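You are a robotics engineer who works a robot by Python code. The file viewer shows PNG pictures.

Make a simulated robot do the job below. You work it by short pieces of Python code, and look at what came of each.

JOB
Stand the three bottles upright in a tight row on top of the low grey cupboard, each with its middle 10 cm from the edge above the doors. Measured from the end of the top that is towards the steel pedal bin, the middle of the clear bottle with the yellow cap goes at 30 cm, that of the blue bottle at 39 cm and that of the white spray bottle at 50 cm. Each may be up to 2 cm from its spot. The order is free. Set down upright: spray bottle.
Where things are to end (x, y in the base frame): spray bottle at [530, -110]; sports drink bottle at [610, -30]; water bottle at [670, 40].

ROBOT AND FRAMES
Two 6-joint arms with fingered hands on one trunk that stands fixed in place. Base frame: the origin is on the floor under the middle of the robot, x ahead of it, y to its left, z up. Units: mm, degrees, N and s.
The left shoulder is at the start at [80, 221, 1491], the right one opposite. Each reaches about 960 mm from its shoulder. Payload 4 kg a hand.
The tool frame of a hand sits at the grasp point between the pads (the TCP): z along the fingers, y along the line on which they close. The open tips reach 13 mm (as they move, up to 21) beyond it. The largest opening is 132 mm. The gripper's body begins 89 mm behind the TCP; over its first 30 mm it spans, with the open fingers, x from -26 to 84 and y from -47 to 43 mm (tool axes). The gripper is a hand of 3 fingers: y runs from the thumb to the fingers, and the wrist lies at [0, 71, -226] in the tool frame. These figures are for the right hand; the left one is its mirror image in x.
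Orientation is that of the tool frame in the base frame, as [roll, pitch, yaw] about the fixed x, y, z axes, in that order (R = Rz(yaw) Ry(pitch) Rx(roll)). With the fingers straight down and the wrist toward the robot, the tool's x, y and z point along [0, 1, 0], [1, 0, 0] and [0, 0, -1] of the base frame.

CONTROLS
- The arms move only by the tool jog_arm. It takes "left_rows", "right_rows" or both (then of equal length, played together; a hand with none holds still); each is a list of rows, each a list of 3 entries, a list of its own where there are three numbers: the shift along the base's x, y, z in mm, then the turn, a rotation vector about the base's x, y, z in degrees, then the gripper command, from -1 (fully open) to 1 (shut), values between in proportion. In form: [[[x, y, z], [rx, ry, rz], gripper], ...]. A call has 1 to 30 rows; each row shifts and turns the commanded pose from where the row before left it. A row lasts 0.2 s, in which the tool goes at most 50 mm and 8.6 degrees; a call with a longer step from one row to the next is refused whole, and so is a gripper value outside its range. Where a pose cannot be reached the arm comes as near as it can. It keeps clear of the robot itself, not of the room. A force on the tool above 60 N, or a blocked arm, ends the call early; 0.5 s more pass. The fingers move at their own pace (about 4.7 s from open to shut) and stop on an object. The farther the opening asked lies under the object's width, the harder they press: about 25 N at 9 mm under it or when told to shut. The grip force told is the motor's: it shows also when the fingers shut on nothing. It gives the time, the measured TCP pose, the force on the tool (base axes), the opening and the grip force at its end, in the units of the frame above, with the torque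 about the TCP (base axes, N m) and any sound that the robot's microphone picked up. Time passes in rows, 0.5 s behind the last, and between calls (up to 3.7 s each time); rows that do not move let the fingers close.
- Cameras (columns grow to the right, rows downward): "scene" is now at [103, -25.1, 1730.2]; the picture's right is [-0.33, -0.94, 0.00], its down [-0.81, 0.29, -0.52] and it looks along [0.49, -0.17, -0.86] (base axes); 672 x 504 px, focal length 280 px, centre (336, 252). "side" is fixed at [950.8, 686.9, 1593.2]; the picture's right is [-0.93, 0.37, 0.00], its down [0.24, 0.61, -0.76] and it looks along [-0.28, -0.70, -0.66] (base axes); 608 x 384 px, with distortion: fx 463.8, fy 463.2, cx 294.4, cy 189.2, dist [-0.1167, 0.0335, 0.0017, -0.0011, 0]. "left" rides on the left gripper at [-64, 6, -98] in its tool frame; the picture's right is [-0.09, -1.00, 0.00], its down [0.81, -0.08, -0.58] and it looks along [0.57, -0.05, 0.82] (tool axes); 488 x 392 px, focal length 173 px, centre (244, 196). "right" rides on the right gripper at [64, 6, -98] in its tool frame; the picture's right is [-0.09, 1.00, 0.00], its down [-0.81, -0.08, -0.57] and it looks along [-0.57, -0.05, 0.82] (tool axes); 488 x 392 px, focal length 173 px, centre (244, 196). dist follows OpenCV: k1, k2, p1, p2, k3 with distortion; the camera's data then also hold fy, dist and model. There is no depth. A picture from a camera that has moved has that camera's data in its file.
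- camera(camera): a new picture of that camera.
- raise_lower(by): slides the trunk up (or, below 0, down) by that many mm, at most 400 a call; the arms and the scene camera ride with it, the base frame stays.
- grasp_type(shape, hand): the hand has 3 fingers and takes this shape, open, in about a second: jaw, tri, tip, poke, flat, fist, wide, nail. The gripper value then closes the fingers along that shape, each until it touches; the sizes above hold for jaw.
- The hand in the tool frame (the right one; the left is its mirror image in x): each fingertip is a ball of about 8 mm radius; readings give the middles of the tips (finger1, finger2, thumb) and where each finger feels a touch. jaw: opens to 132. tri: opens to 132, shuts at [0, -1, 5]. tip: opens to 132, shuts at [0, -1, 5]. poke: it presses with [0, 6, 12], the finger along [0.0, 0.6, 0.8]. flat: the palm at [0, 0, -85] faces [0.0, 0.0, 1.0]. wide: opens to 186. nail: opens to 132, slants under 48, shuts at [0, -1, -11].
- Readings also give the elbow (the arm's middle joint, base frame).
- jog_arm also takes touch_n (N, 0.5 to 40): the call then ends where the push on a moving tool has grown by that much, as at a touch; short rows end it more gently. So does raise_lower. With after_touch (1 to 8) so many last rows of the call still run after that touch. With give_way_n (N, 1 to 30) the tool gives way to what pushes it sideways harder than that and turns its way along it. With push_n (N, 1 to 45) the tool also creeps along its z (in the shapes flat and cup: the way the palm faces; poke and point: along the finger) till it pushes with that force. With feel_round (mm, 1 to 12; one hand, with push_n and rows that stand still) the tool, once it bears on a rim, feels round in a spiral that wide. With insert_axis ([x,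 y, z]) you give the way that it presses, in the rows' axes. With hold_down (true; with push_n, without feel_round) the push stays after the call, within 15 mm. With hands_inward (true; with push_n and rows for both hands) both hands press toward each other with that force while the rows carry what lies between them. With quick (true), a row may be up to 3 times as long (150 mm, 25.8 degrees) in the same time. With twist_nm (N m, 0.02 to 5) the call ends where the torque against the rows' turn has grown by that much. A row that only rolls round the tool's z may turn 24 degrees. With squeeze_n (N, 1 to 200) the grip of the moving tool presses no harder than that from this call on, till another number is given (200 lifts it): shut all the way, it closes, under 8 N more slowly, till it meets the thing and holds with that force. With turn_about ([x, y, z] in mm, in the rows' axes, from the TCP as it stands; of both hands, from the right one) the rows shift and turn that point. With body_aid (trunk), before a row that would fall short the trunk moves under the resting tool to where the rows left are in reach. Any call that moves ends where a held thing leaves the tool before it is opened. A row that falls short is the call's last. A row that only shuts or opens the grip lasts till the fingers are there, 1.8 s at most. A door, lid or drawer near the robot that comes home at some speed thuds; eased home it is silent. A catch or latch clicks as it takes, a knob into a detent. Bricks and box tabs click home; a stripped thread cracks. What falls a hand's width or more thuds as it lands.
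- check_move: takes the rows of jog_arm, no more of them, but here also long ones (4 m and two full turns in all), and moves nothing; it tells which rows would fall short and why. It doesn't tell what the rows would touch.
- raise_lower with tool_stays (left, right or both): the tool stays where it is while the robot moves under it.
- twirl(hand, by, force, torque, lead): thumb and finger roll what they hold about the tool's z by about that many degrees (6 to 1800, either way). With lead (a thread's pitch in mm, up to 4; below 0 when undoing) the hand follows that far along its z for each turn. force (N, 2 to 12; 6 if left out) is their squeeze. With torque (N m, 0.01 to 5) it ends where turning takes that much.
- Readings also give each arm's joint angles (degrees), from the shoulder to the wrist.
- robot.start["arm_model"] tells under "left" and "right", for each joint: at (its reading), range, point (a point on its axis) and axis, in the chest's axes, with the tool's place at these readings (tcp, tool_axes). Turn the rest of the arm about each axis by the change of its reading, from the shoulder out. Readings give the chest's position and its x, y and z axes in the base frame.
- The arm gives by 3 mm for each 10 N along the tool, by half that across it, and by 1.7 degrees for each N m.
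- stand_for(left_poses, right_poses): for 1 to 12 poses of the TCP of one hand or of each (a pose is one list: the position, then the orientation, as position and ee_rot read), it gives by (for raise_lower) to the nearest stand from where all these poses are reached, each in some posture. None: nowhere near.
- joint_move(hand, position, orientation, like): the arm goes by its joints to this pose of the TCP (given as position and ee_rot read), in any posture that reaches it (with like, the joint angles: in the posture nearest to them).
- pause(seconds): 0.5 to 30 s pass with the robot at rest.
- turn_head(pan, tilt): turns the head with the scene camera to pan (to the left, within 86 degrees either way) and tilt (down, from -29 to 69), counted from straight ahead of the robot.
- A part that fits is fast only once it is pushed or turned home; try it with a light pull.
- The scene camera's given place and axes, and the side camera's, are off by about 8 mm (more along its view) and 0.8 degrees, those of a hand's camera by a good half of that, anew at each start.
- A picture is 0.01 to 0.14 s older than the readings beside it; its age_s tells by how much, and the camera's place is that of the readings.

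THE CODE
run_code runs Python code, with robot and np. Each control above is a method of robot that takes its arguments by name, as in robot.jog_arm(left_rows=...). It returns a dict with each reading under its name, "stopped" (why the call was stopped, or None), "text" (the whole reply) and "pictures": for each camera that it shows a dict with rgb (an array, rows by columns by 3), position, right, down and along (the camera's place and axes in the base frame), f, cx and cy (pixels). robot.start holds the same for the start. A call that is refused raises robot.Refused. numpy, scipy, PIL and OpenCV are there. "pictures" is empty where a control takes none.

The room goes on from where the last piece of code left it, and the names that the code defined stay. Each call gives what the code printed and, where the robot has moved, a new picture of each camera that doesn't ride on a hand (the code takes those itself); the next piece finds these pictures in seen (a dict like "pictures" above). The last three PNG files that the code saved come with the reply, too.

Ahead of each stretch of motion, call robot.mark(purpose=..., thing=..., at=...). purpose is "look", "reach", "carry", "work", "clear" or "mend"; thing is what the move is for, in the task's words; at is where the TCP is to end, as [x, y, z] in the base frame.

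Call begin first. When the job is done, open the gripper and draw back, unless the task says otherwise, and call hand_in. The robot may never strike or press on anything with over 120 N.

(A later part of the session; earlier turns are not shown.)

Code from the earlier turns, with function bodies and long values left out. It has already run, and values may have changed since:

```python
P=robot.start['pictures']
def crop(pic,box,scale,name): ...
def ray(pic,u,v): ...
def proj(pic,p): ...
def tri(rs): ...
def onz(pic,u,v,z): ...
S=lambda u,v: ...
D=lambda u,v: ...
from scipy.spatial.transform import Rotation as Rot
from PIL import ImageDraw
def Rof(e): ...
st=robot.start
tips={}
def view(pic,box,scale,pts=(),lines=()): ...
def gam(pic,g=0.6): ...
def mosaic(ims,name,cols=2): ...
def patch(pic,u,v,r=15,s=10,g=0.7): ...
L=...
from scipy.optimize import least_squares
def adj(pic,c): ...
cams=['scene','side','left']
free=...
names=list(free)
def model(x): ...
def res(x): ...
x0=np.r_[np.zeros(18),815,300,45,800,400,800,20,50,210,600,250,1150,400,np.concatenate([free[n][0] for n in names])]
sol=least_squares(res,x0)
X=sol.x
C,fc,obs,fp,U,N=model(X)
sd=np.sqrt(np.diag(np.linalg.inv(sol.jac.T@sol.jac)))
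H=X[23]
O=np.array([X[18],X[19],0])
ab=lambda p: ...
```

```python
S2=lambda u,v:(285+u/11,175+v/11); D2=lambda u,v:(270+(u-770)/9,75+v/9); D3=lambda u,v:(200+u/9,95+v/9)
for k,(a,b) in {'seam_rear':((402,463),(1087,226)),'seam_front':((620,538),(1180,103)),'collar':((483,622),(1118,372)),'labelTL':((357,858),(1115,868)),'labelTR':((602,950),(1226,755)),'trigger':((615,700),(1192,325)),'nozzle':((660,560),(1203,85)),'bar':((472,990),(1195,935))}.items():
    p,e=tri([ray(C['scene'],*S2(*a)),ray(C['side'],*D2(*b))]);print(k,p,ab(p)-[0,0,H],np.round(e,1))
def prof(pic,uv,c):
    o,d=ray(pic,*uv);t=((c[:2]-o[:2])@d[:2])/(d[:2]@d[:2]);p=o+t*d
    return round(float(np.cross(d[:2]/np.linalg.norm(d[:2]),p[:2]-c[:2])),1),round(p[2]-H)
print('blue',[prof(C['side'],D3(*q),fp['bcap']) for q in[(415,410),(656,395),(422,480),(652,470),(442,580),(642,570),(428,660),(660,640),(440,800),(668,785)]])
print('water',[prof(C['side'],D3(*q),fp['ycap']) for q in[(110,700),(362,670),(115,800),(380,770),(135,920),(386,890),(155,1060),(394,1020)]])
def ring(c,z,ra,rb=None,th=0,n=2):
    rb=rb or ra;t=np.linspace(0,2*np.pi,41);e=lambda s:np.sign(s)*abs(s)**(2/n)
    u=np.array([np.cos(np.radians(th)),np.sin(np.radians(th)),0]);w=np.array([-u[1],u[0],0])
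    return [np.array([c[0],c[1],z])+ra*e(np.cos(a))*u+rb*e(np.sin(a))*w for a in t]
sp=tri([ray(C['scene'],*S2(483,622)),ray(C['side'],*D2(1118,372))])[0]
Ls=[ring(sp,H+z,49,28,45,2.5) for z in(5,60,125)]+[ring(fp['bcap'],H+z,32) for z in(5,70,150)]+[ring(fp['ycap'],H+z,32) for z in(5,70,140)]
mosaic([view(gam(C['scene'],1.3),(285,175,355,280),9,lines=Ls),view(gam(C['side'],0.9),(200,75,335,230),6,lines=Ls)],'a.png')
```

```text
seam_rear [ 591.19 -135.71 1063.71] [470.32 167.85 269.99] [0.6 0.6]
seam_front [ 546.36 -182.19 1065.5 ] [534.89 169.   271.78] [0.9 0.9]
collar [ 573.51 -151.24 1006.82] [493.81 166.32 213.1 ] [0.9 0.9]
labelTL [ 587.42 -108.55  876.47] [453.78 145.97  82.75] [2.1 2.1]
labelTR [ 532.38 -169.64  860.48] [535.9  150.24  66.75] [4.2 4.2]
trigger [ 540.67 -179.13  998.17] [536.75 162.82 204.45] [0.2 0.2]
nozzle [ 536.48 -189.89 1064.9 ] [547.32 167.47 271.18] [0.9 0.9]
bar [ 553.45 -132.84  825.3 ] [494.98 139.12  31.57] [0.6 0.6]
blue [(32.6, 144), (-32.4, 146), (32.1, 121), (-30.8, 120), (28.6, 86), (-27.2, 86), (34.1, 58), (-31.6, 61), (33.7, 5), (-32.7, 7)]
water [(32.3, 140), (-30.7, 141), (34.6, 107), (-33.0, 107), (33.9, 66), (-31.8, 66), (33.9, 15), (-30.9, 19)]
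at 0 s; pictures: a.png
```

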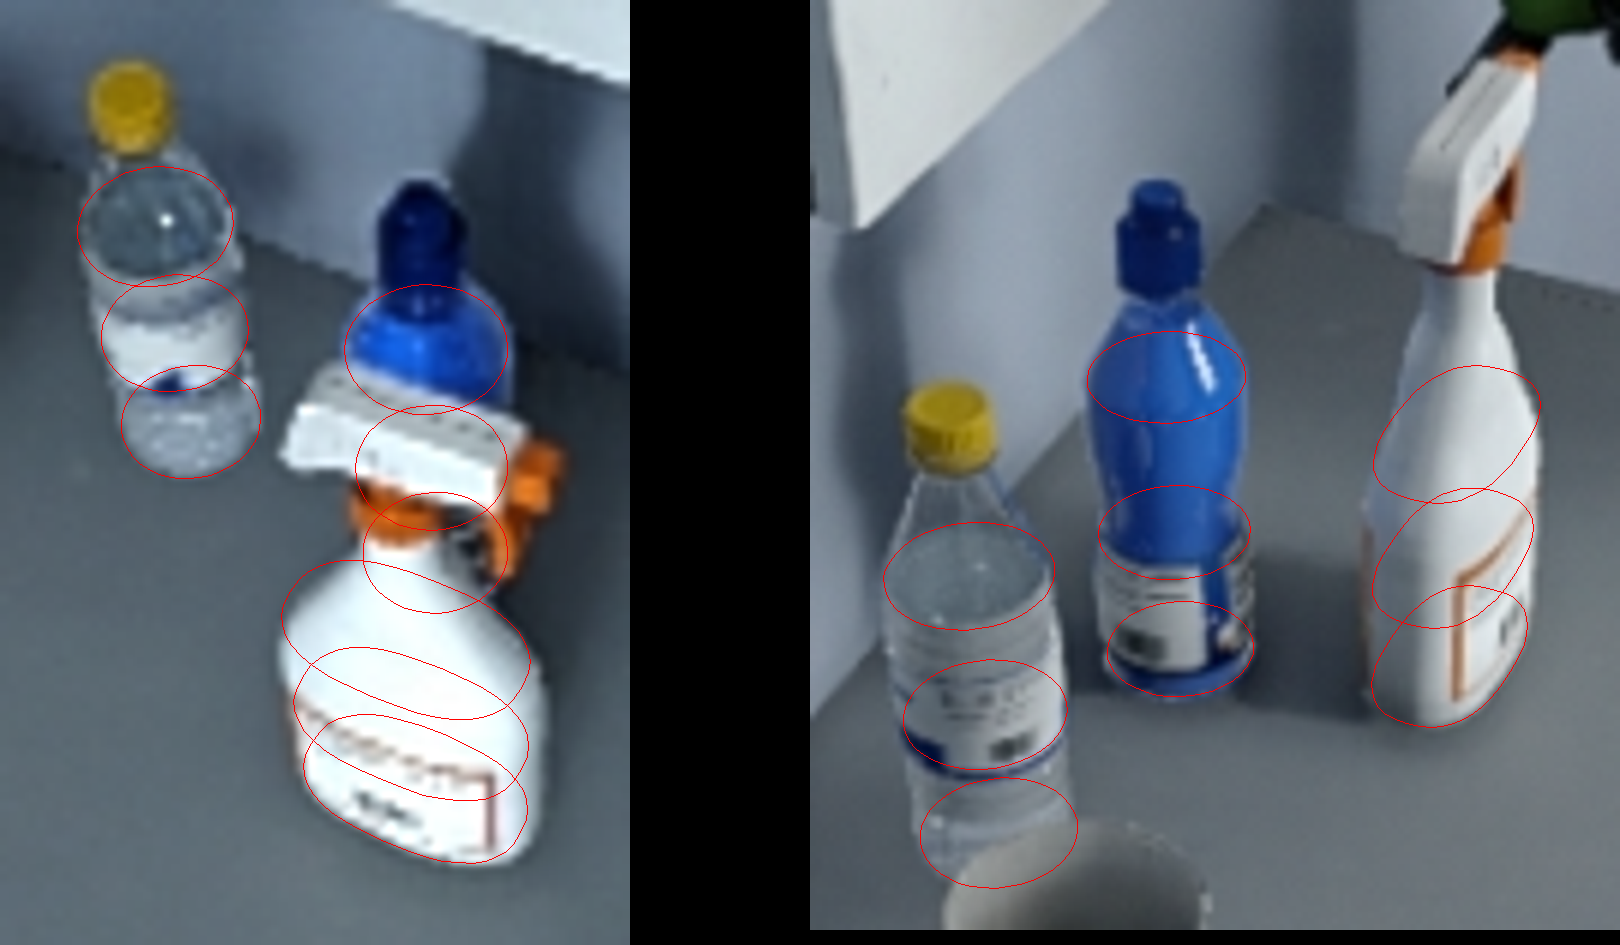

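```python
AM=robot.start['arm_model'];CH=np.array(st['chest position']);CA=np.array(st['chest axes']).T
J=[0,1,3,4,5,6]
def fk(h,q,dz=0):
    m=AM[h];R=np.eye(3);t=np.zeros(3);pts=[]
    for i,qi in zip(J,q):
        p=np.array(m['point'][i]);a=np.array(m['axis'][i]);a=a/np.linalg.norm(a)
        pts.append(R@p+t)
        Ri=Rot.from_rotvec(a*np.radians(qi-m['at'][i])).as_matrix()
        t=t+R@(p-Ri@p);R=R@Ri
    W=lambda p:CH+[0,0,dz]+CA@p
    return W(R@np.array(m['tcp'])+t),CA@R@np.array(m['tool_axes']).T,[W(p) for p in pts]
def ik(h,p,R,q0,dz=0):
    lo,hi=np.array(AM[h]['range'])[J].T
    def r(q):
        a,b,_=fk(h,q,dz);return np.r_[a-p,200*Rot.from_matrix(b@R.T).as_rotvec()]
    s=least_squares(r,np.clip(q0,lo+.01,hi-.01),bounds=(lo,hi));return s.x,np.linalg.norm(s.fun)
def side(h,az,pitch):
    az,pt=np.radians([az,pitch]);z=np.array([np.cos(az)*np.cos(pt),np.sin(az)*np.cos(pt),-np.sin(pt)])
    y=np.array([np.sin(az),-np.cos(az),0])*(1 if h=='right' else -1)
    return np.c_[np.cross(y,z),y,z]
Q0={h:np.array(st[h+'_joint angles'])[J] for h in('left','right')}
for h in Q0:print(fk(h,Q0[h])[0],st[h+'_position'])
np.set_printoptions(precision=1,suppress=True)
rng=np.random.default_rng(0)
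def allik(h,p,R,dz):
    lo,hi=np.array(AM[h]['range'])[J].T;out=[]
    for k in range(10):
        q0=np.r_[0,20,70,rng.uniform(lo,hi)[3:]];q,e=ik(h,p,R,q0,dz)
        if e<1 and not any(np.abs(q-o).max()<2 for o in out):out.append(q)
    return out
keys=[('right','spray pick',fc(492,167.5,H+88),45,15),('right','spray put',fc(497,104,H+88),45,15),('right','spray pre',fc(600,167.5,H+110),45,15),
('left','blue pick',fc(449,276,H+130),-70,20),('left','blue put',fc(387,104,H+130),-88,20),('left','water pick',fc(317,292,H+120),-50,20),('left','water put',fc(296,104,H+120),-88,20)]
for dz in(0,-100,-200,-300):
    print(dz)
    for h,n,p,az,pt in keys:
        print('  ',n,allik(h,p,side(h,az,pt),dz))
```

```text
[449.9  356.88 801.32] [452.9, 355.7, 801.1]
[ 354.42 -504.54  803.01] [356.4, -505.7, 801.3]
0
   spray pick [array([  18.9,   15.1,   45.9, -107.3,   97.1,  158.1]), array([ 18.9,  15.1,  45.9,  72.7, -97.1, -21.8])]
   spray put [array([ 15.1,   3.8,  61. ,  74.9, -95. , -17.2]), array([  15.1,    3.8,   61. , -105.1,   94.9,  162.8])]
   spray pre [array([  33.7,    5.7,   62.9,   67. , -112.3,  -19.3]), array([  33.7,    5.7,   62.9, -113. ,  112.3,  160.7])]
   blue pick []
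   blue put []
   water pick []
   water put []
-100
   spray pick [array([  18.9,    6.6,   75.7,   76.4, -102.9,   -1. ])]
   spray put [array([ 15.1,  -2.7,  86.4,  77.3, -99.6,   1.3])]
   spray pre []
   blue pick []
   blue put []
   water pick []
   water put []
-200
   spray pick [array([  18.9,    5.1,   94.4,   80.8, -106.3,   16.4]), array([  18.9,    5.1,   94.3,  -99.2,  106.3, -163.6])]
   spray put [array([  15.1,   -3.8,  104.3,   80.5, -102.8,   18.1]), array([  15.1,   -3.8,  104.3,  -99.5,  102.8, -161.9])]
   spray pre []
   blue pick [array([-18. ,  43.9,  44.6,  74.7, -93.2,  10.8])]
   blue put []
   water pick [array([-11.6,  47.9,  35.4,  75.8, -78.8,   9.2]), array([ -11.6,   47.9,   35.5, -104.2,   78.8, -170.8])]
   water put []
-300
   spray pick [array([  18.9,    8.1,  107.7,   85.8, -108.2,   33.4]), array([  18.9,    8.1,  107.7,  -94.2,  108.2, -146.6])]
   spray put [array([  15.1,   -0.4,  117.8,  -95.3,  105. , -144.6]), array([  15.1,   -0.4,  117.8,   84.7, -105. ,   35.4])]
   spray pre []
   blue pick [array([ -18. ,   44.1,   61. , -103.8,   97.4, -153.2]), array([-18. ,  44.1,  61. ,  76.2, -97.4,  26.8])]
   blue put []
   water pick [array([-11.6,  46.1,  55.6,  73. , -83.8,  27.1]), array([ -11.6,   46.1,   55.6, -106.9,   83.8, -152.9])]
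   water put []
at 0 s; pictures: none, as the robot has not moved
```

```python
rail,e=tri([ray(C['scene'],481.5,225),ray(C['side'],307,20)]);print('rail',rail,ab(rail),e)
RA=ab(rail)
def ABZ(p):
    p=np.atleast_2d(p);return np.c_[(p-O)@U,(p-O)@N,p[:,2]]
def sbox(q,lo,hi):
    d=np.maximum(np.array(lo)-q,q-np.array(hi));return np.linalg.norm(np.maximum(d,0),axis=1)+np.minimum(d.max(1),0)
PRO={'water':([0,140,195,218],[33,33,16,16]),'blue':([0,60,86,120,150,190,220,236],[33,33,28,32,32.5,18,17,10]),'cup':([0,113],[30,46])}
from scipy.spatial import cKDTree
def cloud(kind):
    if kind=='spray':
        zs=np.arange(0,235,5);pts=[ring([0,0],z,np.interp(z,[0,100,125,185,235],[54,54,48,16,17]),np.interp(z,[0,100,125,185,235],[30,30,27,16,17]),0,2.4) for z in zs]
        pts=np.concatenate(pts);g=np.array([[a,b,z] for a in np.arange(-40,61,5) for b in(-14,0,14) for z in(225,240,255,275)]+[[a,0,z] for a in(35,50) for z in(190,200,210)])
        return np.r_[pts,g]
    z,r=PRO[kind];return np.concatenate([ring([0,0],t,np.interp(t,z,r)) for t in np.linspace(0,z[-1],45)])
KD={k:cKDTree(cloud(k)) for k in('spray','water','blue','cup')}
OBJ={'spray':('spray',[495,167.5]),'blue':('blue',[449.3,275.8]),'water':('water',[316.7,291.9]),'cup1':('cup',[200,186.6]),'cup2':('cup',[90.6,307.7])}
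def hand_s(h,op):
    s=[];ty=op/2+8;tz=13-8*((op-66)/66)**2
    for t in np.linspace(0,1,9):
        r=12-4*t
        for x in(-12,12):s.append([x,38+(ty-38)*t,-90+(tz+90)*t,r])
        s.append([0,-36+(-ty+36)*t,-90+(tz+90)*t,r])
    s+=[[0,20,-113,29],[0,-20,-113,29],[64,6,-102,23],[38,6,-108,22]]
    s+=[[0,71*t,-141-85*t,38] for t in(0,.3,.6)]+[[0,71,-226,55]]
    s=np.array(s,float)
    if h=='left':s[:,0]*=-1
    return s
def clear(h,p,R,op,q=None,dz=0,skip=()):
    s=hand_s(h,op);w=p+s[:,:3]@R.T;r=s[:,3]
    if q is not None:
        pts=fk(h,q,dz)[2]
        w=np.r_[w,[pts[3]+(pts[4]-pts[3])*t for t in np.linspace(-.4,.9,8)],[pts[2]]];r=np.r_[r,[45]*8,65]
    a=ABZ(w);d={}
    d['top']=(sbox(a,[0,-20,0],[802,403,H])-r).min();d['wall']=(403-a[:,1]-r).min()
    d['cab']=(sbox(a,[220,250,1149],[580,403,1700])-r).min();d['rail']=(sbox(a,RA-12,RA+[500,70,12])-r).min()
    for n,(k,c) in OBJ.items():
        if n not in skip:d[n]=(KD[k].query(a-[c[0],c[1],H])[0]-r).min()
    return d
def report(h,poses,q,dz=0,skip=(),every=1):
    for i,(p,R,op) in enumerate(poses):
        q,e=ik(h,p,R,q,dz);d=clear(h,p,R,op,q,dz,skip)
        if i%every==0 or i==len(poses)-1:print(i,np.round(ab(p)-[0,0,H]),np.round(q),'err %.1f'%e,{k:round(v) for k,v in sorted(d.items(),key=lambda t:t[1])[:3]})
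    return q
g_of=lambda op:float(np.clip(1-2*op/132,-1,1))
def rows_of(p0,R0,poses):
    rows=[]
    for p,R,op in poses:
        rows.append([[float(v) for v in p-p0],[float(v) for v in np.degrees(Rot.from_matrix(R@R0.T).as_rotvec())],g_of(op)]);p0,R0=p,R
    return rows
def steps(rows):return max(np.linalg.norm(r[0]) for r in rows),max(np.linalg.norm(r[1]) for r in rows)
def ease(n,a=.25):
    t=(np.arange(n)+.5)/n;v=np.minimum(1,np.minimum(t,1-t)/a);return np.cumsum(v)/v.sum()
p0=np.array(st['right_position']);R0=Rof(st['right_ee_rot'])
ppre=fc(590,165,H+112);Rpre=side('right',43,14)
qpre,e=ik('right',ppre,Rpre,[33,5,62,67,-110,-19]);print(qpre,e)
poses=[];off=p0-fk('right',Q0['right'])[0]
for s in ease(17):
    p,R,_=fk('right',Q0['right']+(qpre-Q0['right'])*s)
    poses.append((p+off*(1-s)+[0,0,55*np.sin(np.pi*s**.6)],R,132+(100-132)*s))
report('right',[(p0,R0,132)]+poses,Q0['right']);rows=rows_of(p0,R0,poses);print(steps(rows))
print(robot.check_move(right_rows=rows)['text'])
```

```text
rail [ 407.7 -561.9 1067. ] [ 901.4  339.4 1067. ] [np.float64(1.1059578621497497), np.float64(1.105957862149829)]
[  32.4    4.4   64.2   69.4 -109.7  -18.4] 7.87871825427423e-13
0 [898. 263.   8.] [  39.   13.   65.  -25. -109.  -41.] err 0.0 {'rail': -3, 'top': 27, 'wall': 34}
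1 [894. 262.  17.] [  39.   13.   67.  -25. -111.  -42.] err 0.0 {'rail': -7, 'top': 26, 'wall': 35}
2 [883. 258.  26.] [  39.   12.   70.  -23. -113.  -42.] err 0.0 {'rail': -8, 'top': 24, 'wall': 38}
3 [865. 252.  34.] [  39.   11.   73.  -18. -115.  -42.] err 1.7 {'rail': -5, 'top': 27, 'wall': 41}
4 [840. 243.  40.] [  39.    9.   76.  -12. -115.  -40.] err 9.6 {'rail': 0, 'top': 32, 'wall': 46}
5 [809. 232.  44.] [  38.    7.   78.   -4. -115.  -38.] err 14.8 {'rail': 6, 'top': 38, 'wall': 53}
6 [779. 222.  47.] [  38.    6.   78.    4. -115.  -34.] err 16.5 {'rail': 12, 'top': 20, 'wall': 59}
7 [750. 212.  50.] [  37.    6.   78.   12. -115.  -31.] err 15.4 {'rail': 18, 'top': 20, 'wall': 65}
8 [722. 202.  54.] [  36.    5.   77.   20. -115.  -28.] err 12.3 {'top': 23, 'rail': 25, 'wall': 72}
9 [696. 193.  59.] [  36.    5.   76.   28. -115.  -25.] err 7.8 {'top': 29, 'rail': 33, 'wall': 79}
10 [672. 186.  65.] [  35.    5.   75.   35. -115.  -23.] err 2.5 {'top': 36, 'rail': 43, 'wall': 85}
11 [650. 179.  72.] [  35.    5.   73.   42. -114.  -21.] err 0.0 {'top': 46, 'rail': 54, 'spray': 88}
12 [631. 174.  80.] [  34.    5.   71.   49. -113.  -20.] err 0.0 {'top': 58, 'rail': 65, 'spray': 73}
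13 [614. 169.  90.] [  33.    4.   69.   56. -111.  -19.] err 0.0 {'spray': 61, 'top': 71, 'rail': 78}
14 [602. 167.  99.] [  33.    4.   67.   62. -110.  -19.] err 0.0 {'spray': 54, 'top': 81, 'rail': 89}
15 [595. 166. 106.] [  33.    4.   65.   66. -110.  -19.] err 0.0 {'spray': 50, 'top': 86, 'rail': 96}
16 [591. 165. 111.] [  32.    4.   64.   69. -110.  -18.] err 0.0 {'spray': 49, 'top': 89, 'blue': 100}
17 [590. 165. 112.] [  32.    4.   64.   69. -110.  -18.] err 0.0 {'spray': 48, 'top': 90, 'blue': 100}
(np.float64(32.84638960891052), np.float64(7.004098506962597))
right hand would fall short: row 4, 5, 6, 7, 8, 9, 10, 11, 12, 13, 14, 15, 16 (row 4: joint 5 at its end (1 is at the shoulder); short by 29.0 mm and 6.0 degrees; another posture of the arm reaches the last pose; with body_aid the robot looks for a place from which the rows are in reach)
right fingertips at the last pose, as now bent (base frame): [[560.0, -266.0, 917.0], [556.0, -270.0, 894.0], [456.0, -160.0, 906.0]]
at 0 s; pictures: scene, side
```

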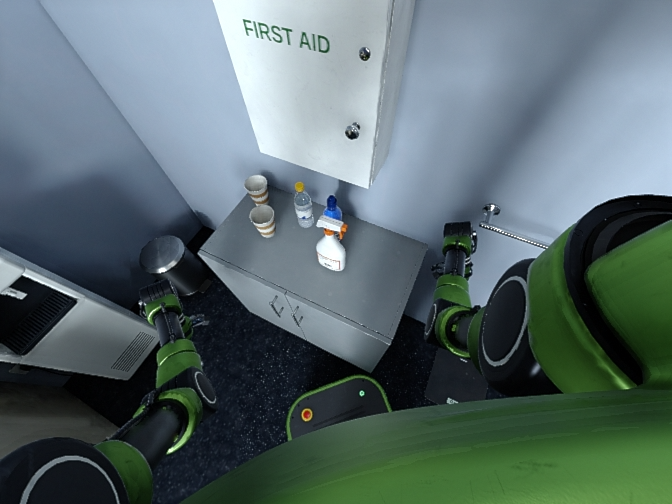

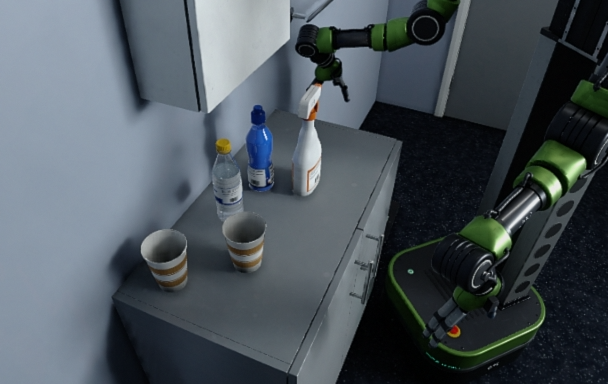

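```python
from scipy.optimize import minimize
qa=Q0['right']
def qpath(c,s):return qa+(qpre-qa)*s+c[:6]*3*s*(1-s)**2+c[6:]*3*s*s*(1-s)
def rr(c):
    r=list(c*0.08)
    for s in np.linspace(.03,.95,16):
        q=qpath(c,s);p,R,_=fk('right',q);d=clear('right',p+off*(1-s),R,132-32*s,q,skip=list(OBJ))
        r+=[max(0,min(45,27+80*s)-d['top']),max(0,min(40,-3+150*s)-d['rail']),max(0,35-d['wall']),3*max(0,-109.5-q[4])]
    return r
cb=least_squares(rr,np.zeros(12)).x;print(cb)
poses=[]
for s in ease(18):
    p,R,_=fk('right',qpath(cb,s));poses.append((p+off*(1-s),R,132-32*s))
report('right',[(p0,R0,132)]+poses,Q0['right']);rows=rows_of(p0,R0,poses);print(steps(rows))
print(robot.check_move(right_rows=rows)['text'])
```

```text
[ -7.5 -14.   37.2 -44.4  -0.4  16.6  -2.2  10.1  24.7  -1.3   0.8  -2.7]
0 [898. 263.   8.] [  39.   13.   65.  -25. -109.  -41.] err 0.0 {'rail': -3, 'top': 27, 'wall': 34}
1 [898. 264.   9.] [  39.   13.   66.  -26. -109.  -40.] err 0.0 {'rail': -2, 'top': 28, 'wall': 37}
2 [898. 268.  15.] [  38.   12.   68.  -26. -109.  -39.] err 0.0 {'rail': 1, 'top': 30, 'wall': 42}
3 [895. 273.  25.] [  37.   10.   72.  -27. -109.  -36.] err 0.0 {'rail': 8, 'top': 32, 'wall': 49}
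4 [886. 280.  38.] [  36.    8.   77.  -26. -109.  -33.] err 0.0 {'rail': 19, 'top': 38, 'wall': 53}
5 [868. 289.  53.] [  35.    7.   82.  -23. -109.  -30.] err 0.0 {'rail': 30, 'wall': 45, 'top': 51}
6 [842. 295.  66.] [  34.    6.   85.  -19. -109.  -28.] err 0.0 {'rail': 39, 'wall': 39, 'top': 68}
7 [810. 300.  77.] [  33.    6.   87.  -12. -109.  -26.] err 0.0 {'wall': 36, 'rail': 46, 'top': 57}
8 [774. 301.  86.] [  33.    7.   88.   -4. -109.  -25.] err 0.0 {'wall': 35, 'top': 43, 'rail': 51}
9 [736. 298.  96.] [  32.    7.   88.    5. -109.  -25.] err 0.0 {'wall': 38, 'top': 49, 'rail': 53}
10 [699. 291. 106.] [  32.    8.   87.   14. -109.  -24.] err 0.0 {'wall': 45, 'rail': 53, 'top': 57}
11 [664. 279. 116.] [  32.    9.   84.   25. -109.  -24.] err 0.0 {'rail': 50, 'wall': 56, 'top': 69}
12 [634. 264. 126.] [  32.    9.   81.   35. -109.  -23.] err 0.0 {'rail': 46, 'wall': 55, 'top': 82}
13 [612. 245. 133.] [  32.    9.   78.   45. -109.  -23.] err 0.0 {'rail': 45, 'spray': 58, 'wall': 59}
14 [597. 222. 134.] [  32.    8.   73.   55. -109.  -22.] err 0.0 {'spray': 36, 'rail': 49, 'wall': 71}
15 [591. 200. 128.] [  32.    7.   69.   61. -109.  -20.] err 0.0 {'spray': 32, 'rail': 64, 'wall': 87}
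16 [590. 182. 121.] [  32.    6.   67.   66. -110.  -19.] err 0.0 {'spray': 38, 'rail': 82, 'blue': 92}
17 [590. 169. 114.] [  32.    5.   65.   69. -110.  -19.] err 0.0 {'spray': 45, 'top': 93, 'rail': 97}
18 [590. 165. 112.] [  32.    4.   64.   69. -110.  -18.] err 0.0 {'spray': 48, 'top': 90, 'blue': 100}
(np.float64(39.713147499675664), np.float64(11.04641522558595))
every row is in reach
right fingertips at the last pose, as now bent (base frame): [[560.0, -266.0, 917.0], [556.0, -270.0, 894.0], [455.0, -160.0, 906.0]]
at 0 s; pictures: scene, side
```

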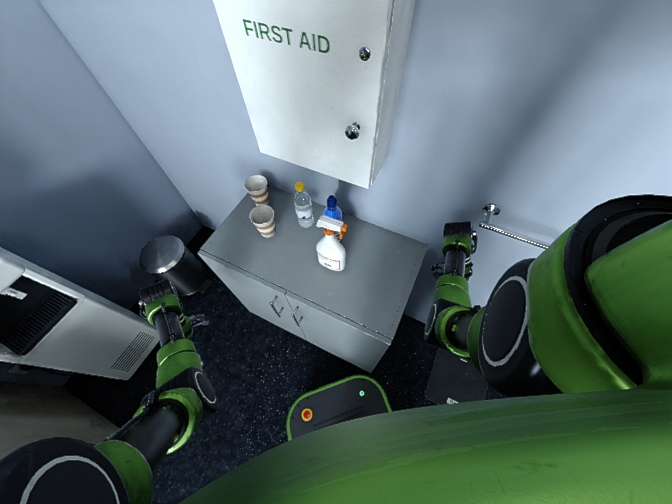

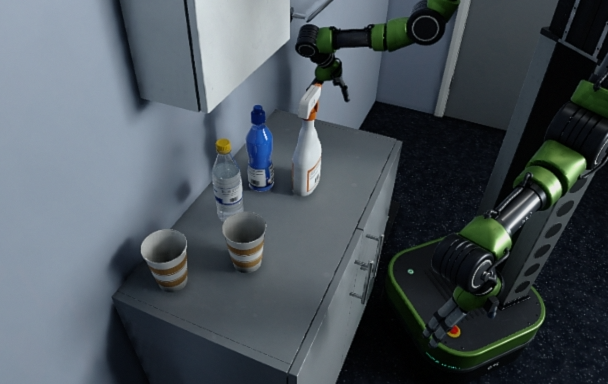

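```python
def rr(c):
    r=list(c*0.15)
    for s in np.linspace(.03,.95,16):
        q=qpath(c,s);p,R,_=fk('right',q);p=p+off*(1-s);d=clear('right',p,R,132-32*s,q,skip=list(OBJ))
        r+=[max(0,min(42,27+60*s)-d['top']),max(0,min(50,-3+170*s)-d['rail']),max(0,min(60,34+100*s)-d['wall']),6*max(0,-110-q[4])]
        r+=list(0.15*(p-(p0+(ppre-p0)*s))*[1,1,.5])
    return r
cb=least_squares(rr,cb).x;print(cb)
def resample(fun,n,a=.2):
    ss=np.linspace(0,1,200);ps=[fun(s) for s in ss]
    L=np.r_[0,np.cumsum([np.hypot(np.linalg.norm(b[0]-a_[0])/50,np.degrees(Rot.from_matrix(b[1]@a_[1].T).magnitude())/8.6) for a_,b in zip(ps,ps[1:])])]
    return [fun(np.interp(e*L[-1],L,ss)) for e in ease(n,a)]
def f1(s):
    p,R,_=fk('right',qpath(cb,s));return p+off*(1-s),R,132-32*s
poses=resample(f1,21)
report('right',[(p0,R0,132)]+poses,Q0['right']);rows=rows_of(p0,R0,poses);print(steps(rows))
print(robot.check_move(right_rows=rows)['text'])
```

```text
[ -4.5 -27.2  63.3 -16.8  -1.3   7.9   6.1  -9.2  28.   -7.6   0.1   0.1]
0 [898. 263.   8.] [  39.   13.   65.  -25. -109.  -41.] err 0.0 {'rail': -3, 'top': 27, 'wall': 34}
1 [896. 264.   9.] [  39.   13.   66.  -25. -109.  -41.] err 0.0 {'rail': -3, 'top': 26, 'wall': 37}
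2 [891. 263.  15.] [  39.   11.   70.  -24. -109.  -40.] err 0.0 {'rail': -1, 'top': 23, 'wall': 45}
3 [881. 262.  24.] [  38.    8.   76.  -23. -109.  -38.] err 0.0 {'rail': 6, 'top': 25, 'wall': 59}
4 [867. 258.  39.] [  38.    5.   83.  -20. -109.  -36.] err 0.0 {'rail': 21, 'top': 39, 'wall': 75}
5 [849. 252.  56.] [  37.    1.   90.  -15. -110.  -34.] err 0.0 {'rail': 40, 'top': 61, 'wall': 82}
6 [828. 243.  70.] [  37.   -2.   96.  -10. -110.  -32.] err 0.0 {'rail': 57, 'top': 68, 'wall': 91}
7 [806. 235.  80.] [  36.   -4.   99.   -4. -110.  -30.] err 0.0 {'top': 50, 'rail': 68, 'wall': 100}
8 [783. 227.  86.] [  36.   -5.  100.    3. -110.  -29.] err 0.0 {'top': 41, 'rail': 74, 'wall': 108}
9 [761. 219.  89.] [  36.   -5.  100.    9. -110.  -28.] err 0.0 {'top': 41, 'rail': 74, 'wall': 115}
10 [739. 213.  90.] [  36.   -5.   98.   15. -110.  -26.] err 0.0 {'top': 42, 'rail': 71, 'wall': 122}
11 [719. 206.  90.] [  36.   -4.   96.   21. -110.  -26.] err 0.0 {'top': 44, 'rail': 67, 'wall': 127}
12 [699. 201.  90.] [  36.   -3.   93.   28. -110.  -25.] err 0.0 {'top': 46, 'rail': 64, 'wall': 128}
13 [680. 195.  91.] [  36.   -2.   89.   34. -110.  -24.] err 0.0 {'top': 50, 'rail': 60, 'spray': 120}
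14 [662. 190.  93.] [  36.   -1.   85.   40. -110.  -23.] err 0.0 {'top': 56, 'rail': 58, 'spray': 106}
15 [646. 185.  96.] [  36.    0.   81.   46. -110.  -22.] err 0.0 {'rail': 60, 'top': 63, 'spray': 92}
16 [630. 180.  99.] [  35.    1.   77.   52. -110.  -21.] err 0.0 {'rail': 66, 'top': 71, 'spray': 76}
17 [615. 175. 103.] [  34.    2.   73.   58. -110.  -20.] err 0.0 {'spray': 63, 'rail': 75, 'top': 81}
18 [604. 171. 107.] [  34.    3.   69.   63. -110.  -20.] err 0.0 {'spray': 55, 'rail': 86, 'top': 90}
19 [596. 168. 110.] [  33.    4.   66.   67. -110.  -19.] err 0.0 {'spray': 50, 'top': 90, 'rail': 95}
20 [591. 166. 111.] [  33.    4.   65.   69. -110.  -19.] err 0.0 {'spray': 48, 'top': 90, 'blue': 100}
21 [590. 165. 112.] [  32.    4.   64.   69. -110.  -18.] err 0.0 {'spray': 48, 'top': 90, 'blue': 100}
(np.float64(26.604095806382436), np.float64(6.798656367322822))
every row is in reach
right fingertips at the last pose, as now bent (base frame): [[560.0, -266.0, 917.0], [556.0, -270.0, 894.0], [455.0, -160.0, 906.0]]
at 0 s; pictures: scene, side
```

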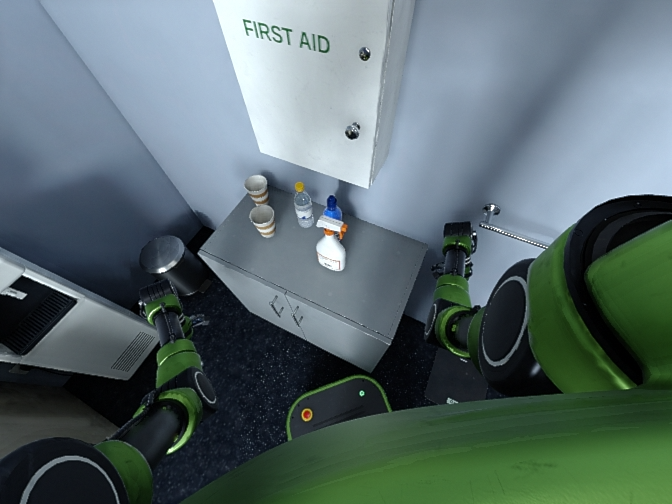

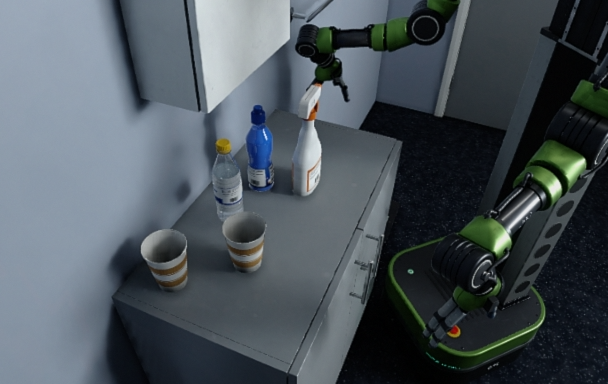

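```python
robot.mark(purpose='reach',thing='spray bottle',at=[float(v) for v in fc(490,168,H+86)])
r=robot.jog_arm(right_rows=rows);print(r['text'])
CMD={'right':(poses[-1][0],poses[-1][1])};print(CMD['right'][0],Rot.from_matrix(Rpre).as_euler('xyz',degrees=True))
r1=r
pr=robot.camera(camera='right')['pictures']['right'];ps1=robot.camera(camera='scene')['pictures']['scene'];pd1=robot.camera(camera='side')['pictures']['side']
sp=fc(495,167.5,H)
Ls=[ring(sp,H+z,54,30,45,2.4) for z in(5,60,100)]+[ring(sp,H+213,17)]+[ring(fp['bcap'],H+z,33) for z in(5,60,145)]+[ring(fp['ycap'],H+z,33) for z in(5,70,140)]+[[fc(600,0,H),fc(0,0,H),fc(0,403,H),fc(600,403,H)]]
view(gam(pr,.8),(0,0,488,392),3,lines=Ls).save('a.png')
def tipsof(r,h):
    R=Rof(r[h+'_ee_rot']);return [np.array(r[h+'_position'])+R@np.array(t) for t in r[h+'_fingertips']]
T=tipsof(r,'right')
mosaic([view(gam(adj(ps1,X[:6]),.8),(310,210,400,300),9,T),view(gam(adj(pd1,X[6:12]),.8),(270,80,360,170),9,T)],'b.png')
```

```text
t: 5.0
left_position: [452.8, 355.9, 800.8]
left_ee_rot: [-179.9, 0.0, 90.0]
left_ft_force: [0.9, -0.2, -0.4]
left_torque: [-0.01, 0.03, 0.05]
left_opening: 131.8
left_grip_force: 0.0
left_shape: jaw
left_fingertips: [[-12.0, 74.3, 4.5], [12.0, 74.4, 5.3], [0.2, -75.1, 4.1]]
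left_joint angles: [17.1, 15.6, 0.0, 61.5, -12.1, -115.3, -18.5]
left_elbow: [208.6, 259.8, 1138.2]
right_position: [504.8, -217.5, 906.2]
right_ee_rot: [179.9, -76.1, 43.1]
right_ft_force: [-0.3, 0.5, 0.0]
right_torque: [0.0, 0.04, 0.0]
right_opening: 99.3
right_grip_force: 0.0
right_shape: jaw
right_fingertips: [[12.1, 58.4, 4.9], [-11.7, 58.9, 5.7], [0.2, -59.8, 4.2]]
right_joint angles: [32.4, 3.9, 0.0, 65.0, 69.5, -109.9, -18.3]
right_elbow: [133.0, -253.1, 1120.1]
right joints allow a turn about the tool's z of: [180.0, -150.0]
trunk travel left (down, up): [-744.0, 96.0]
chest position: [2.4, 0.1, 1491.4]
chest axes: [[1.0, 0.0, -0.0021], [0.0, 1.0, 0.0], [0.0021, 0.0, 1.0]]
head pan, tilt: [-19.5, 58.7]
[ 504.6 -218.3  905.7] [180. -76.  43.]
at 5 s; pictures: scene, side, a.png, b.png
```

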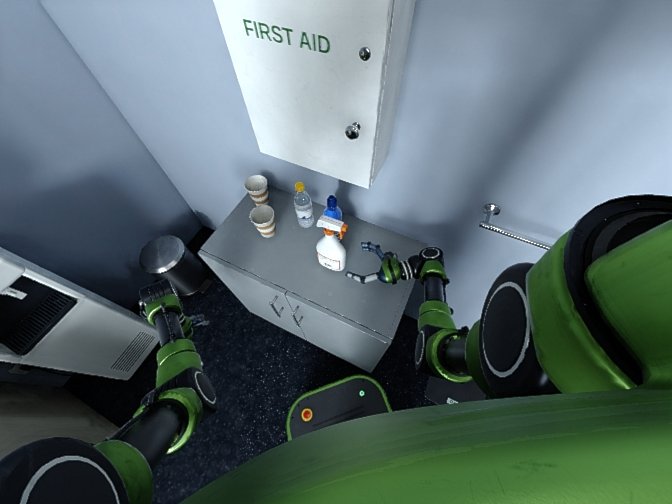

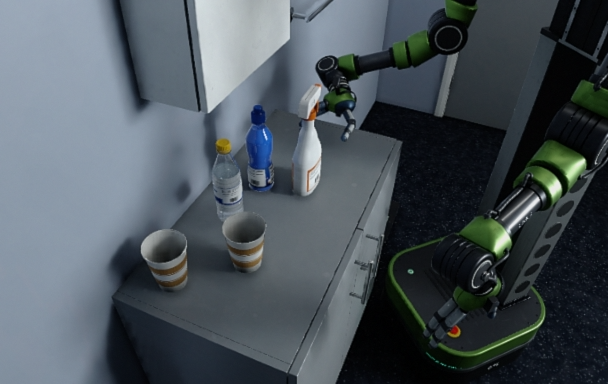

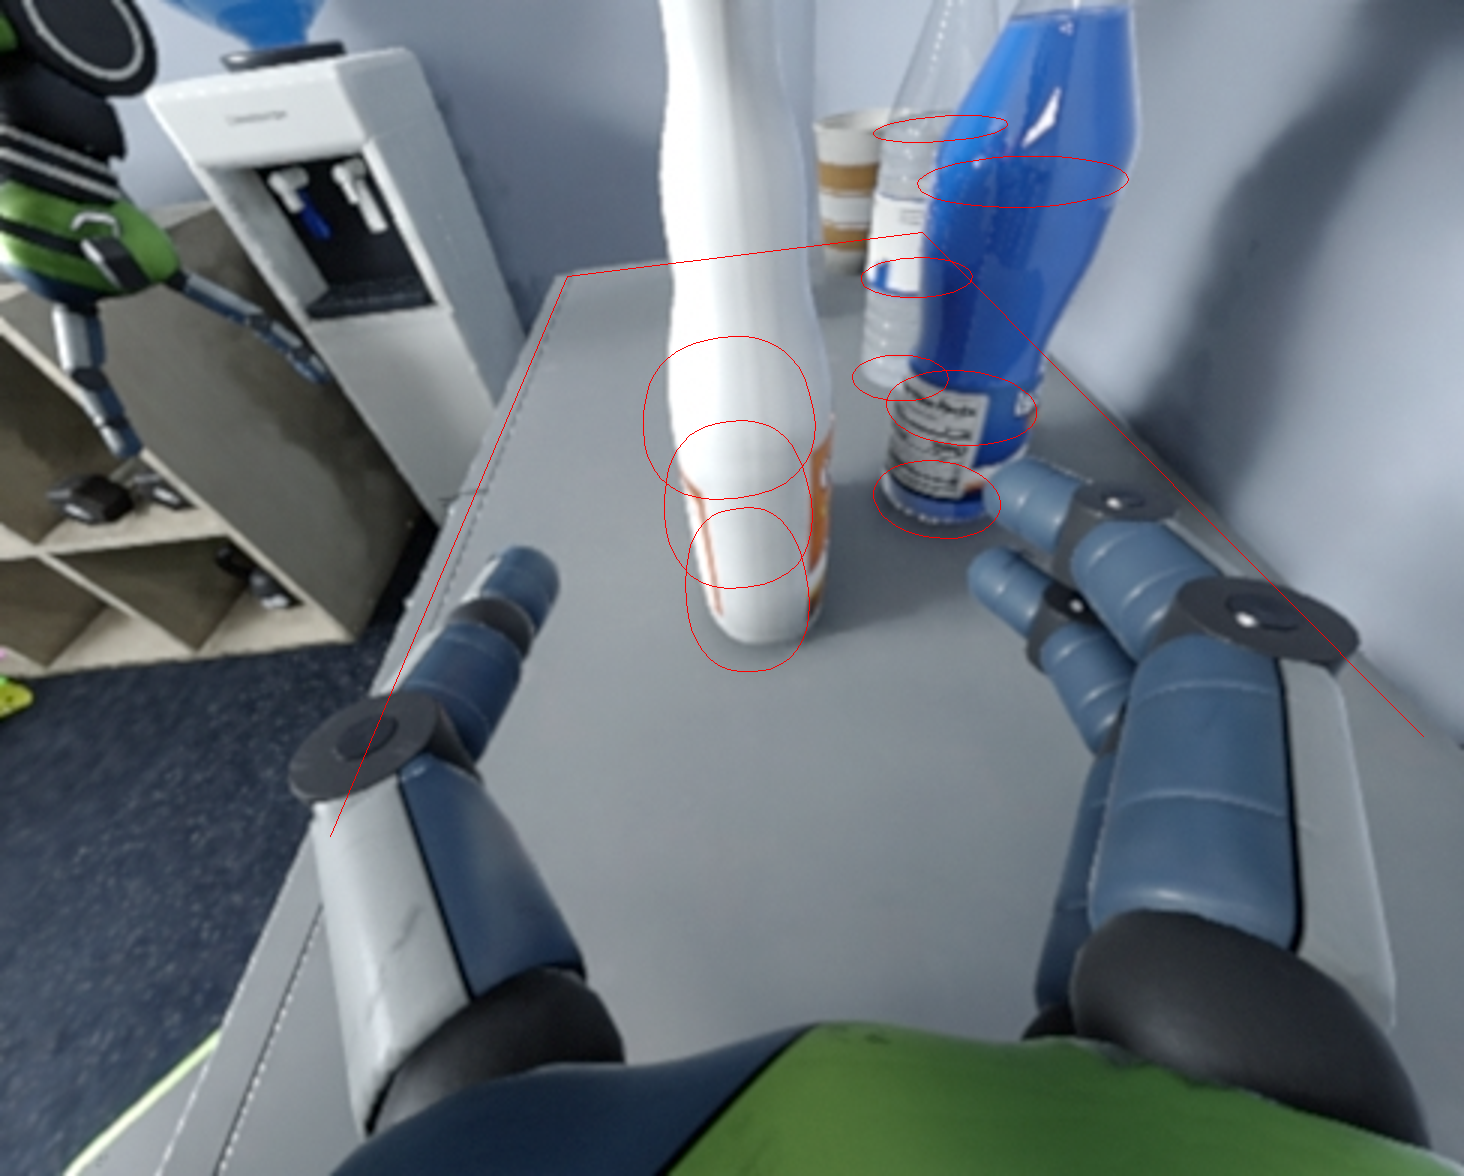

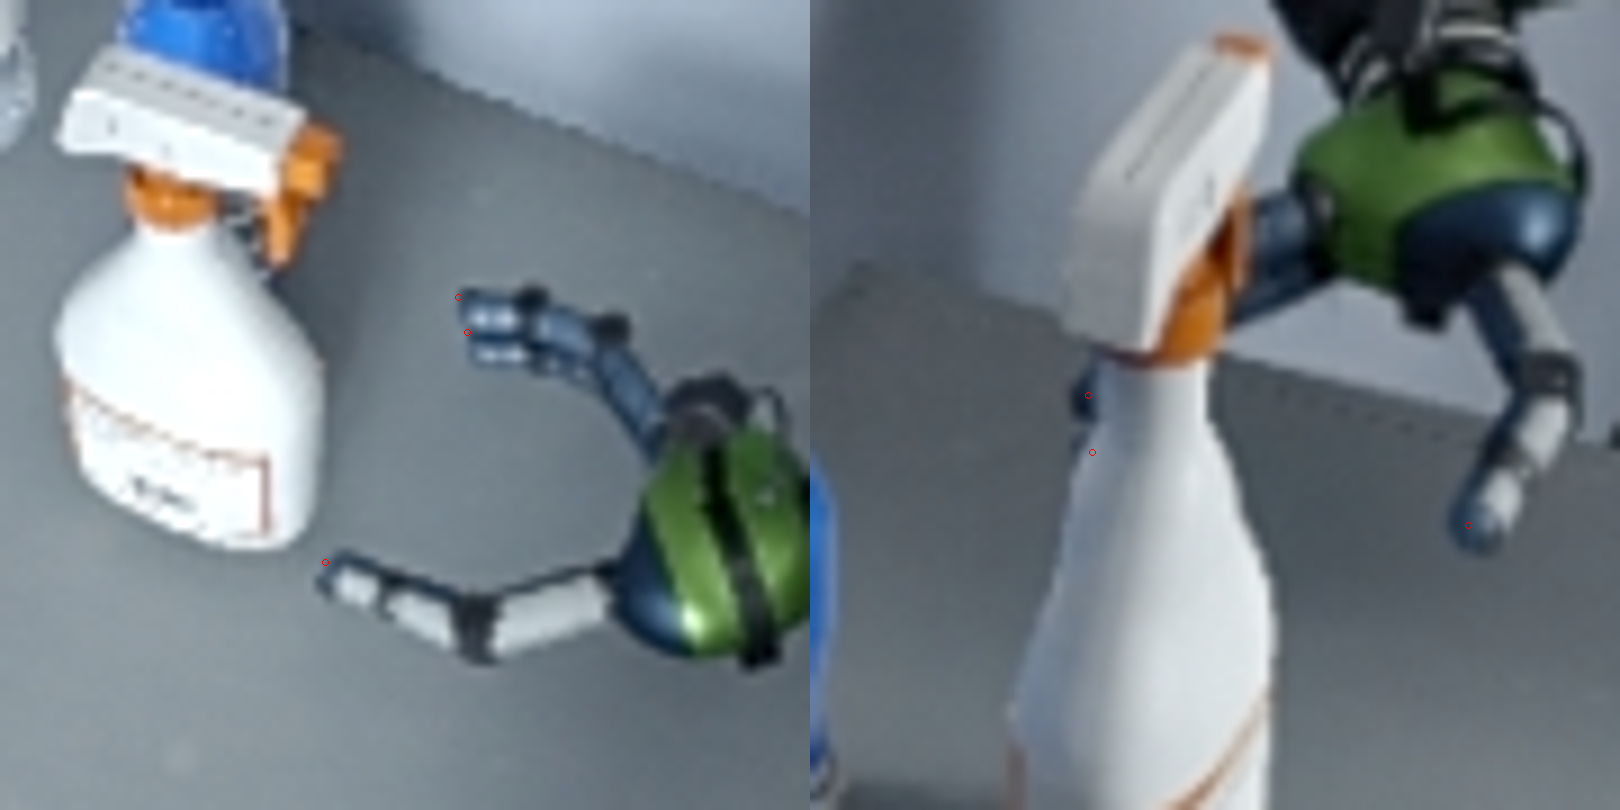

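```python
TR=tipsof(r1,'right');TL=tipsof(r1,'left')
def adjh(pic,c):
    B=np.c_[pic['right'],pic['down'],pic['along']];return adj(pic,np.r_[B@c[:3],B@c[3:6]])
def res2(x):
    r=list(res(x[:-6]));C,f,obs,fp,U,N=model(x[:-6]);c=x[-6:]
    s=adj(ps1,x[:6]);d=adj(pd1,x[6:12]);h=adjh(pr,c);h0=adjh(P['right'],c)
    for pic,p,uv,sg in[(s,TR[0],(363.1,244.4),.4),(s,TR[1],(364.0,248.7),.4),(s,TR[2],(347.9,274.0),.4),(d,TR[2],(344.4,138.2),.4),(d,TR[0],(302,124.1),.7),
      (h,TR[2],(524/3,580/3),1),(h,TR[0],(1022/3,497/3),1),(h,TR[1],(998/3,577/3),1),(h,TL[2],(125/3,443/3),1.2),
      (h,f(0,0,x[23]),(567/3,275/3),1),(h,f(x[21]/2,-1,x[23]),(486/3,490/3),1)]:
        r+=list((proj(pic,p)-uv)/sg)
    return np.r_[r,c[:3]/3.3,c[3:]/.3]
sol=least_squares(res2,np.r_[X,np.zeros(6)]);X2=sol.x;X=X2[:-6]
C,fc,obs,fp,U,N=model(X);H=X[23];O=np.array([X[18],X[19],0])
np.set_printoptions(precision=2,suppress=True)
print(X[:18].reshape(3,6),X2[-6:]);print(X[18:31]);print(fp);print(sol.fun[-28:])
for a in(300,390,500):print(a,fc(a,100,H))
for k,(a,b) in {'seam_rear':((402,463),(1087,226)),'seam_front':((620,538),(1180,103)),'collar':((483,622),(1118,372)),'trigger':((615,700),(1192,325))}.items():
    p,e=tri([ray(C['scene'],*S2(*a)),ray(C['side'],*D2(*b))]);print(k,p,ab(p)-[0,0,H],np.round(e,1))
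for n in fp:print(n,ab(fp[n]))
sp=fc(494,168,H)
Ls=[ring(sp,H+z,53,29,45,2.2) for z in(5,60,100)]+[ring(sp,H+190,14)]+[ring(fp['bcap'],H+z,33) for z in(5,60,145)]+[ring(fp['ycap'],H+z,33) for z in(5,70,140)]+[[fc(600,0,H),fc(0,0,H),fc(0,403,H),fc(600,403,H)]]
view(gam(adjh(pr,X2[-6:]),.8),(0,0,488,392),3,TR+TL,lines=Ls).save('a.png')
mosaic([view(gam(C['scene'],1.3),(285,175,355,280),9,lines=Ls),view(gam(C['side'],0.9),(200,75,335,230),6,lines=Ls)],'b.png')
```

```text
[[-3.18  5.82  2.25  1.25  0.62  0.79]
 [-6.29  4.48  0.77  0.7   0.22  0.28]
 [ 3.5   0.92  2.1   0.16 -0.48  0.21]] [-8.93 -0.07 -6.43 -0.07  0.34  0.07]
[ 806.54  319.15   45.25  797.54  400.26  798.78   18.52   75.29  219.47
  575.49  251.89 1152.04  401.22]
{'estop': array([149.53, 130.23, 260.86]), 'led': array([ 151.38, -139.69,  253.04]), 'ycap': array([ 791.04, -109.04, 1015.33]), 'bcap': array([ 686.8 , -191.44, 1033.25]), 'cup1': array([798.5 ,  47.24, 910.97]), 'cup2': array([960.52,  39.72, 910.83])}
[-0.32  0.16 -0.32 -0.67  0.47  0.18 -0.81  0.25 -0.07 -0.43 -0.95  0.35
 -0.45 -1.07  0.56  0.74  0.57  0.2   1.41 -0.56 -0.43  0.42 -2.71 -0.02
 -1.95 -0.23  1.13  0.23]
300 [666.33  35.71 798.78]
390 [602.97 -28.21 798.78]
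500 [ 525.52 -106.32  798.78]
seam_rear [ 595.85 -130.74 1067.12] [467.82 167.14 268.34] [0.5 0.5]
seam_front [ 551.43 -177.18 1068.89] [532.08 168.3  270.1 ] [0.9 0.9]
collar [ 578.29 -146.24 1010.55] [491.19 165.59 211.76] [0.9 0.9]
trigger [ 545.74 -174.12 1001.94] [533.91 162.1  203.15] [0.2 0.2]
estop [ 596.75 -333.55  260.86]
led [ 787.12 -142.19  253.04]
ycap [ 314.98  290.47 1015.33]
bcap [ 446.89  274.46 1033.25]
cup1 [198.75 185.73 910.97]
cup2 [ 90.02 306.08 910.83]
at 5 s; pictures: a.png, b.png
```

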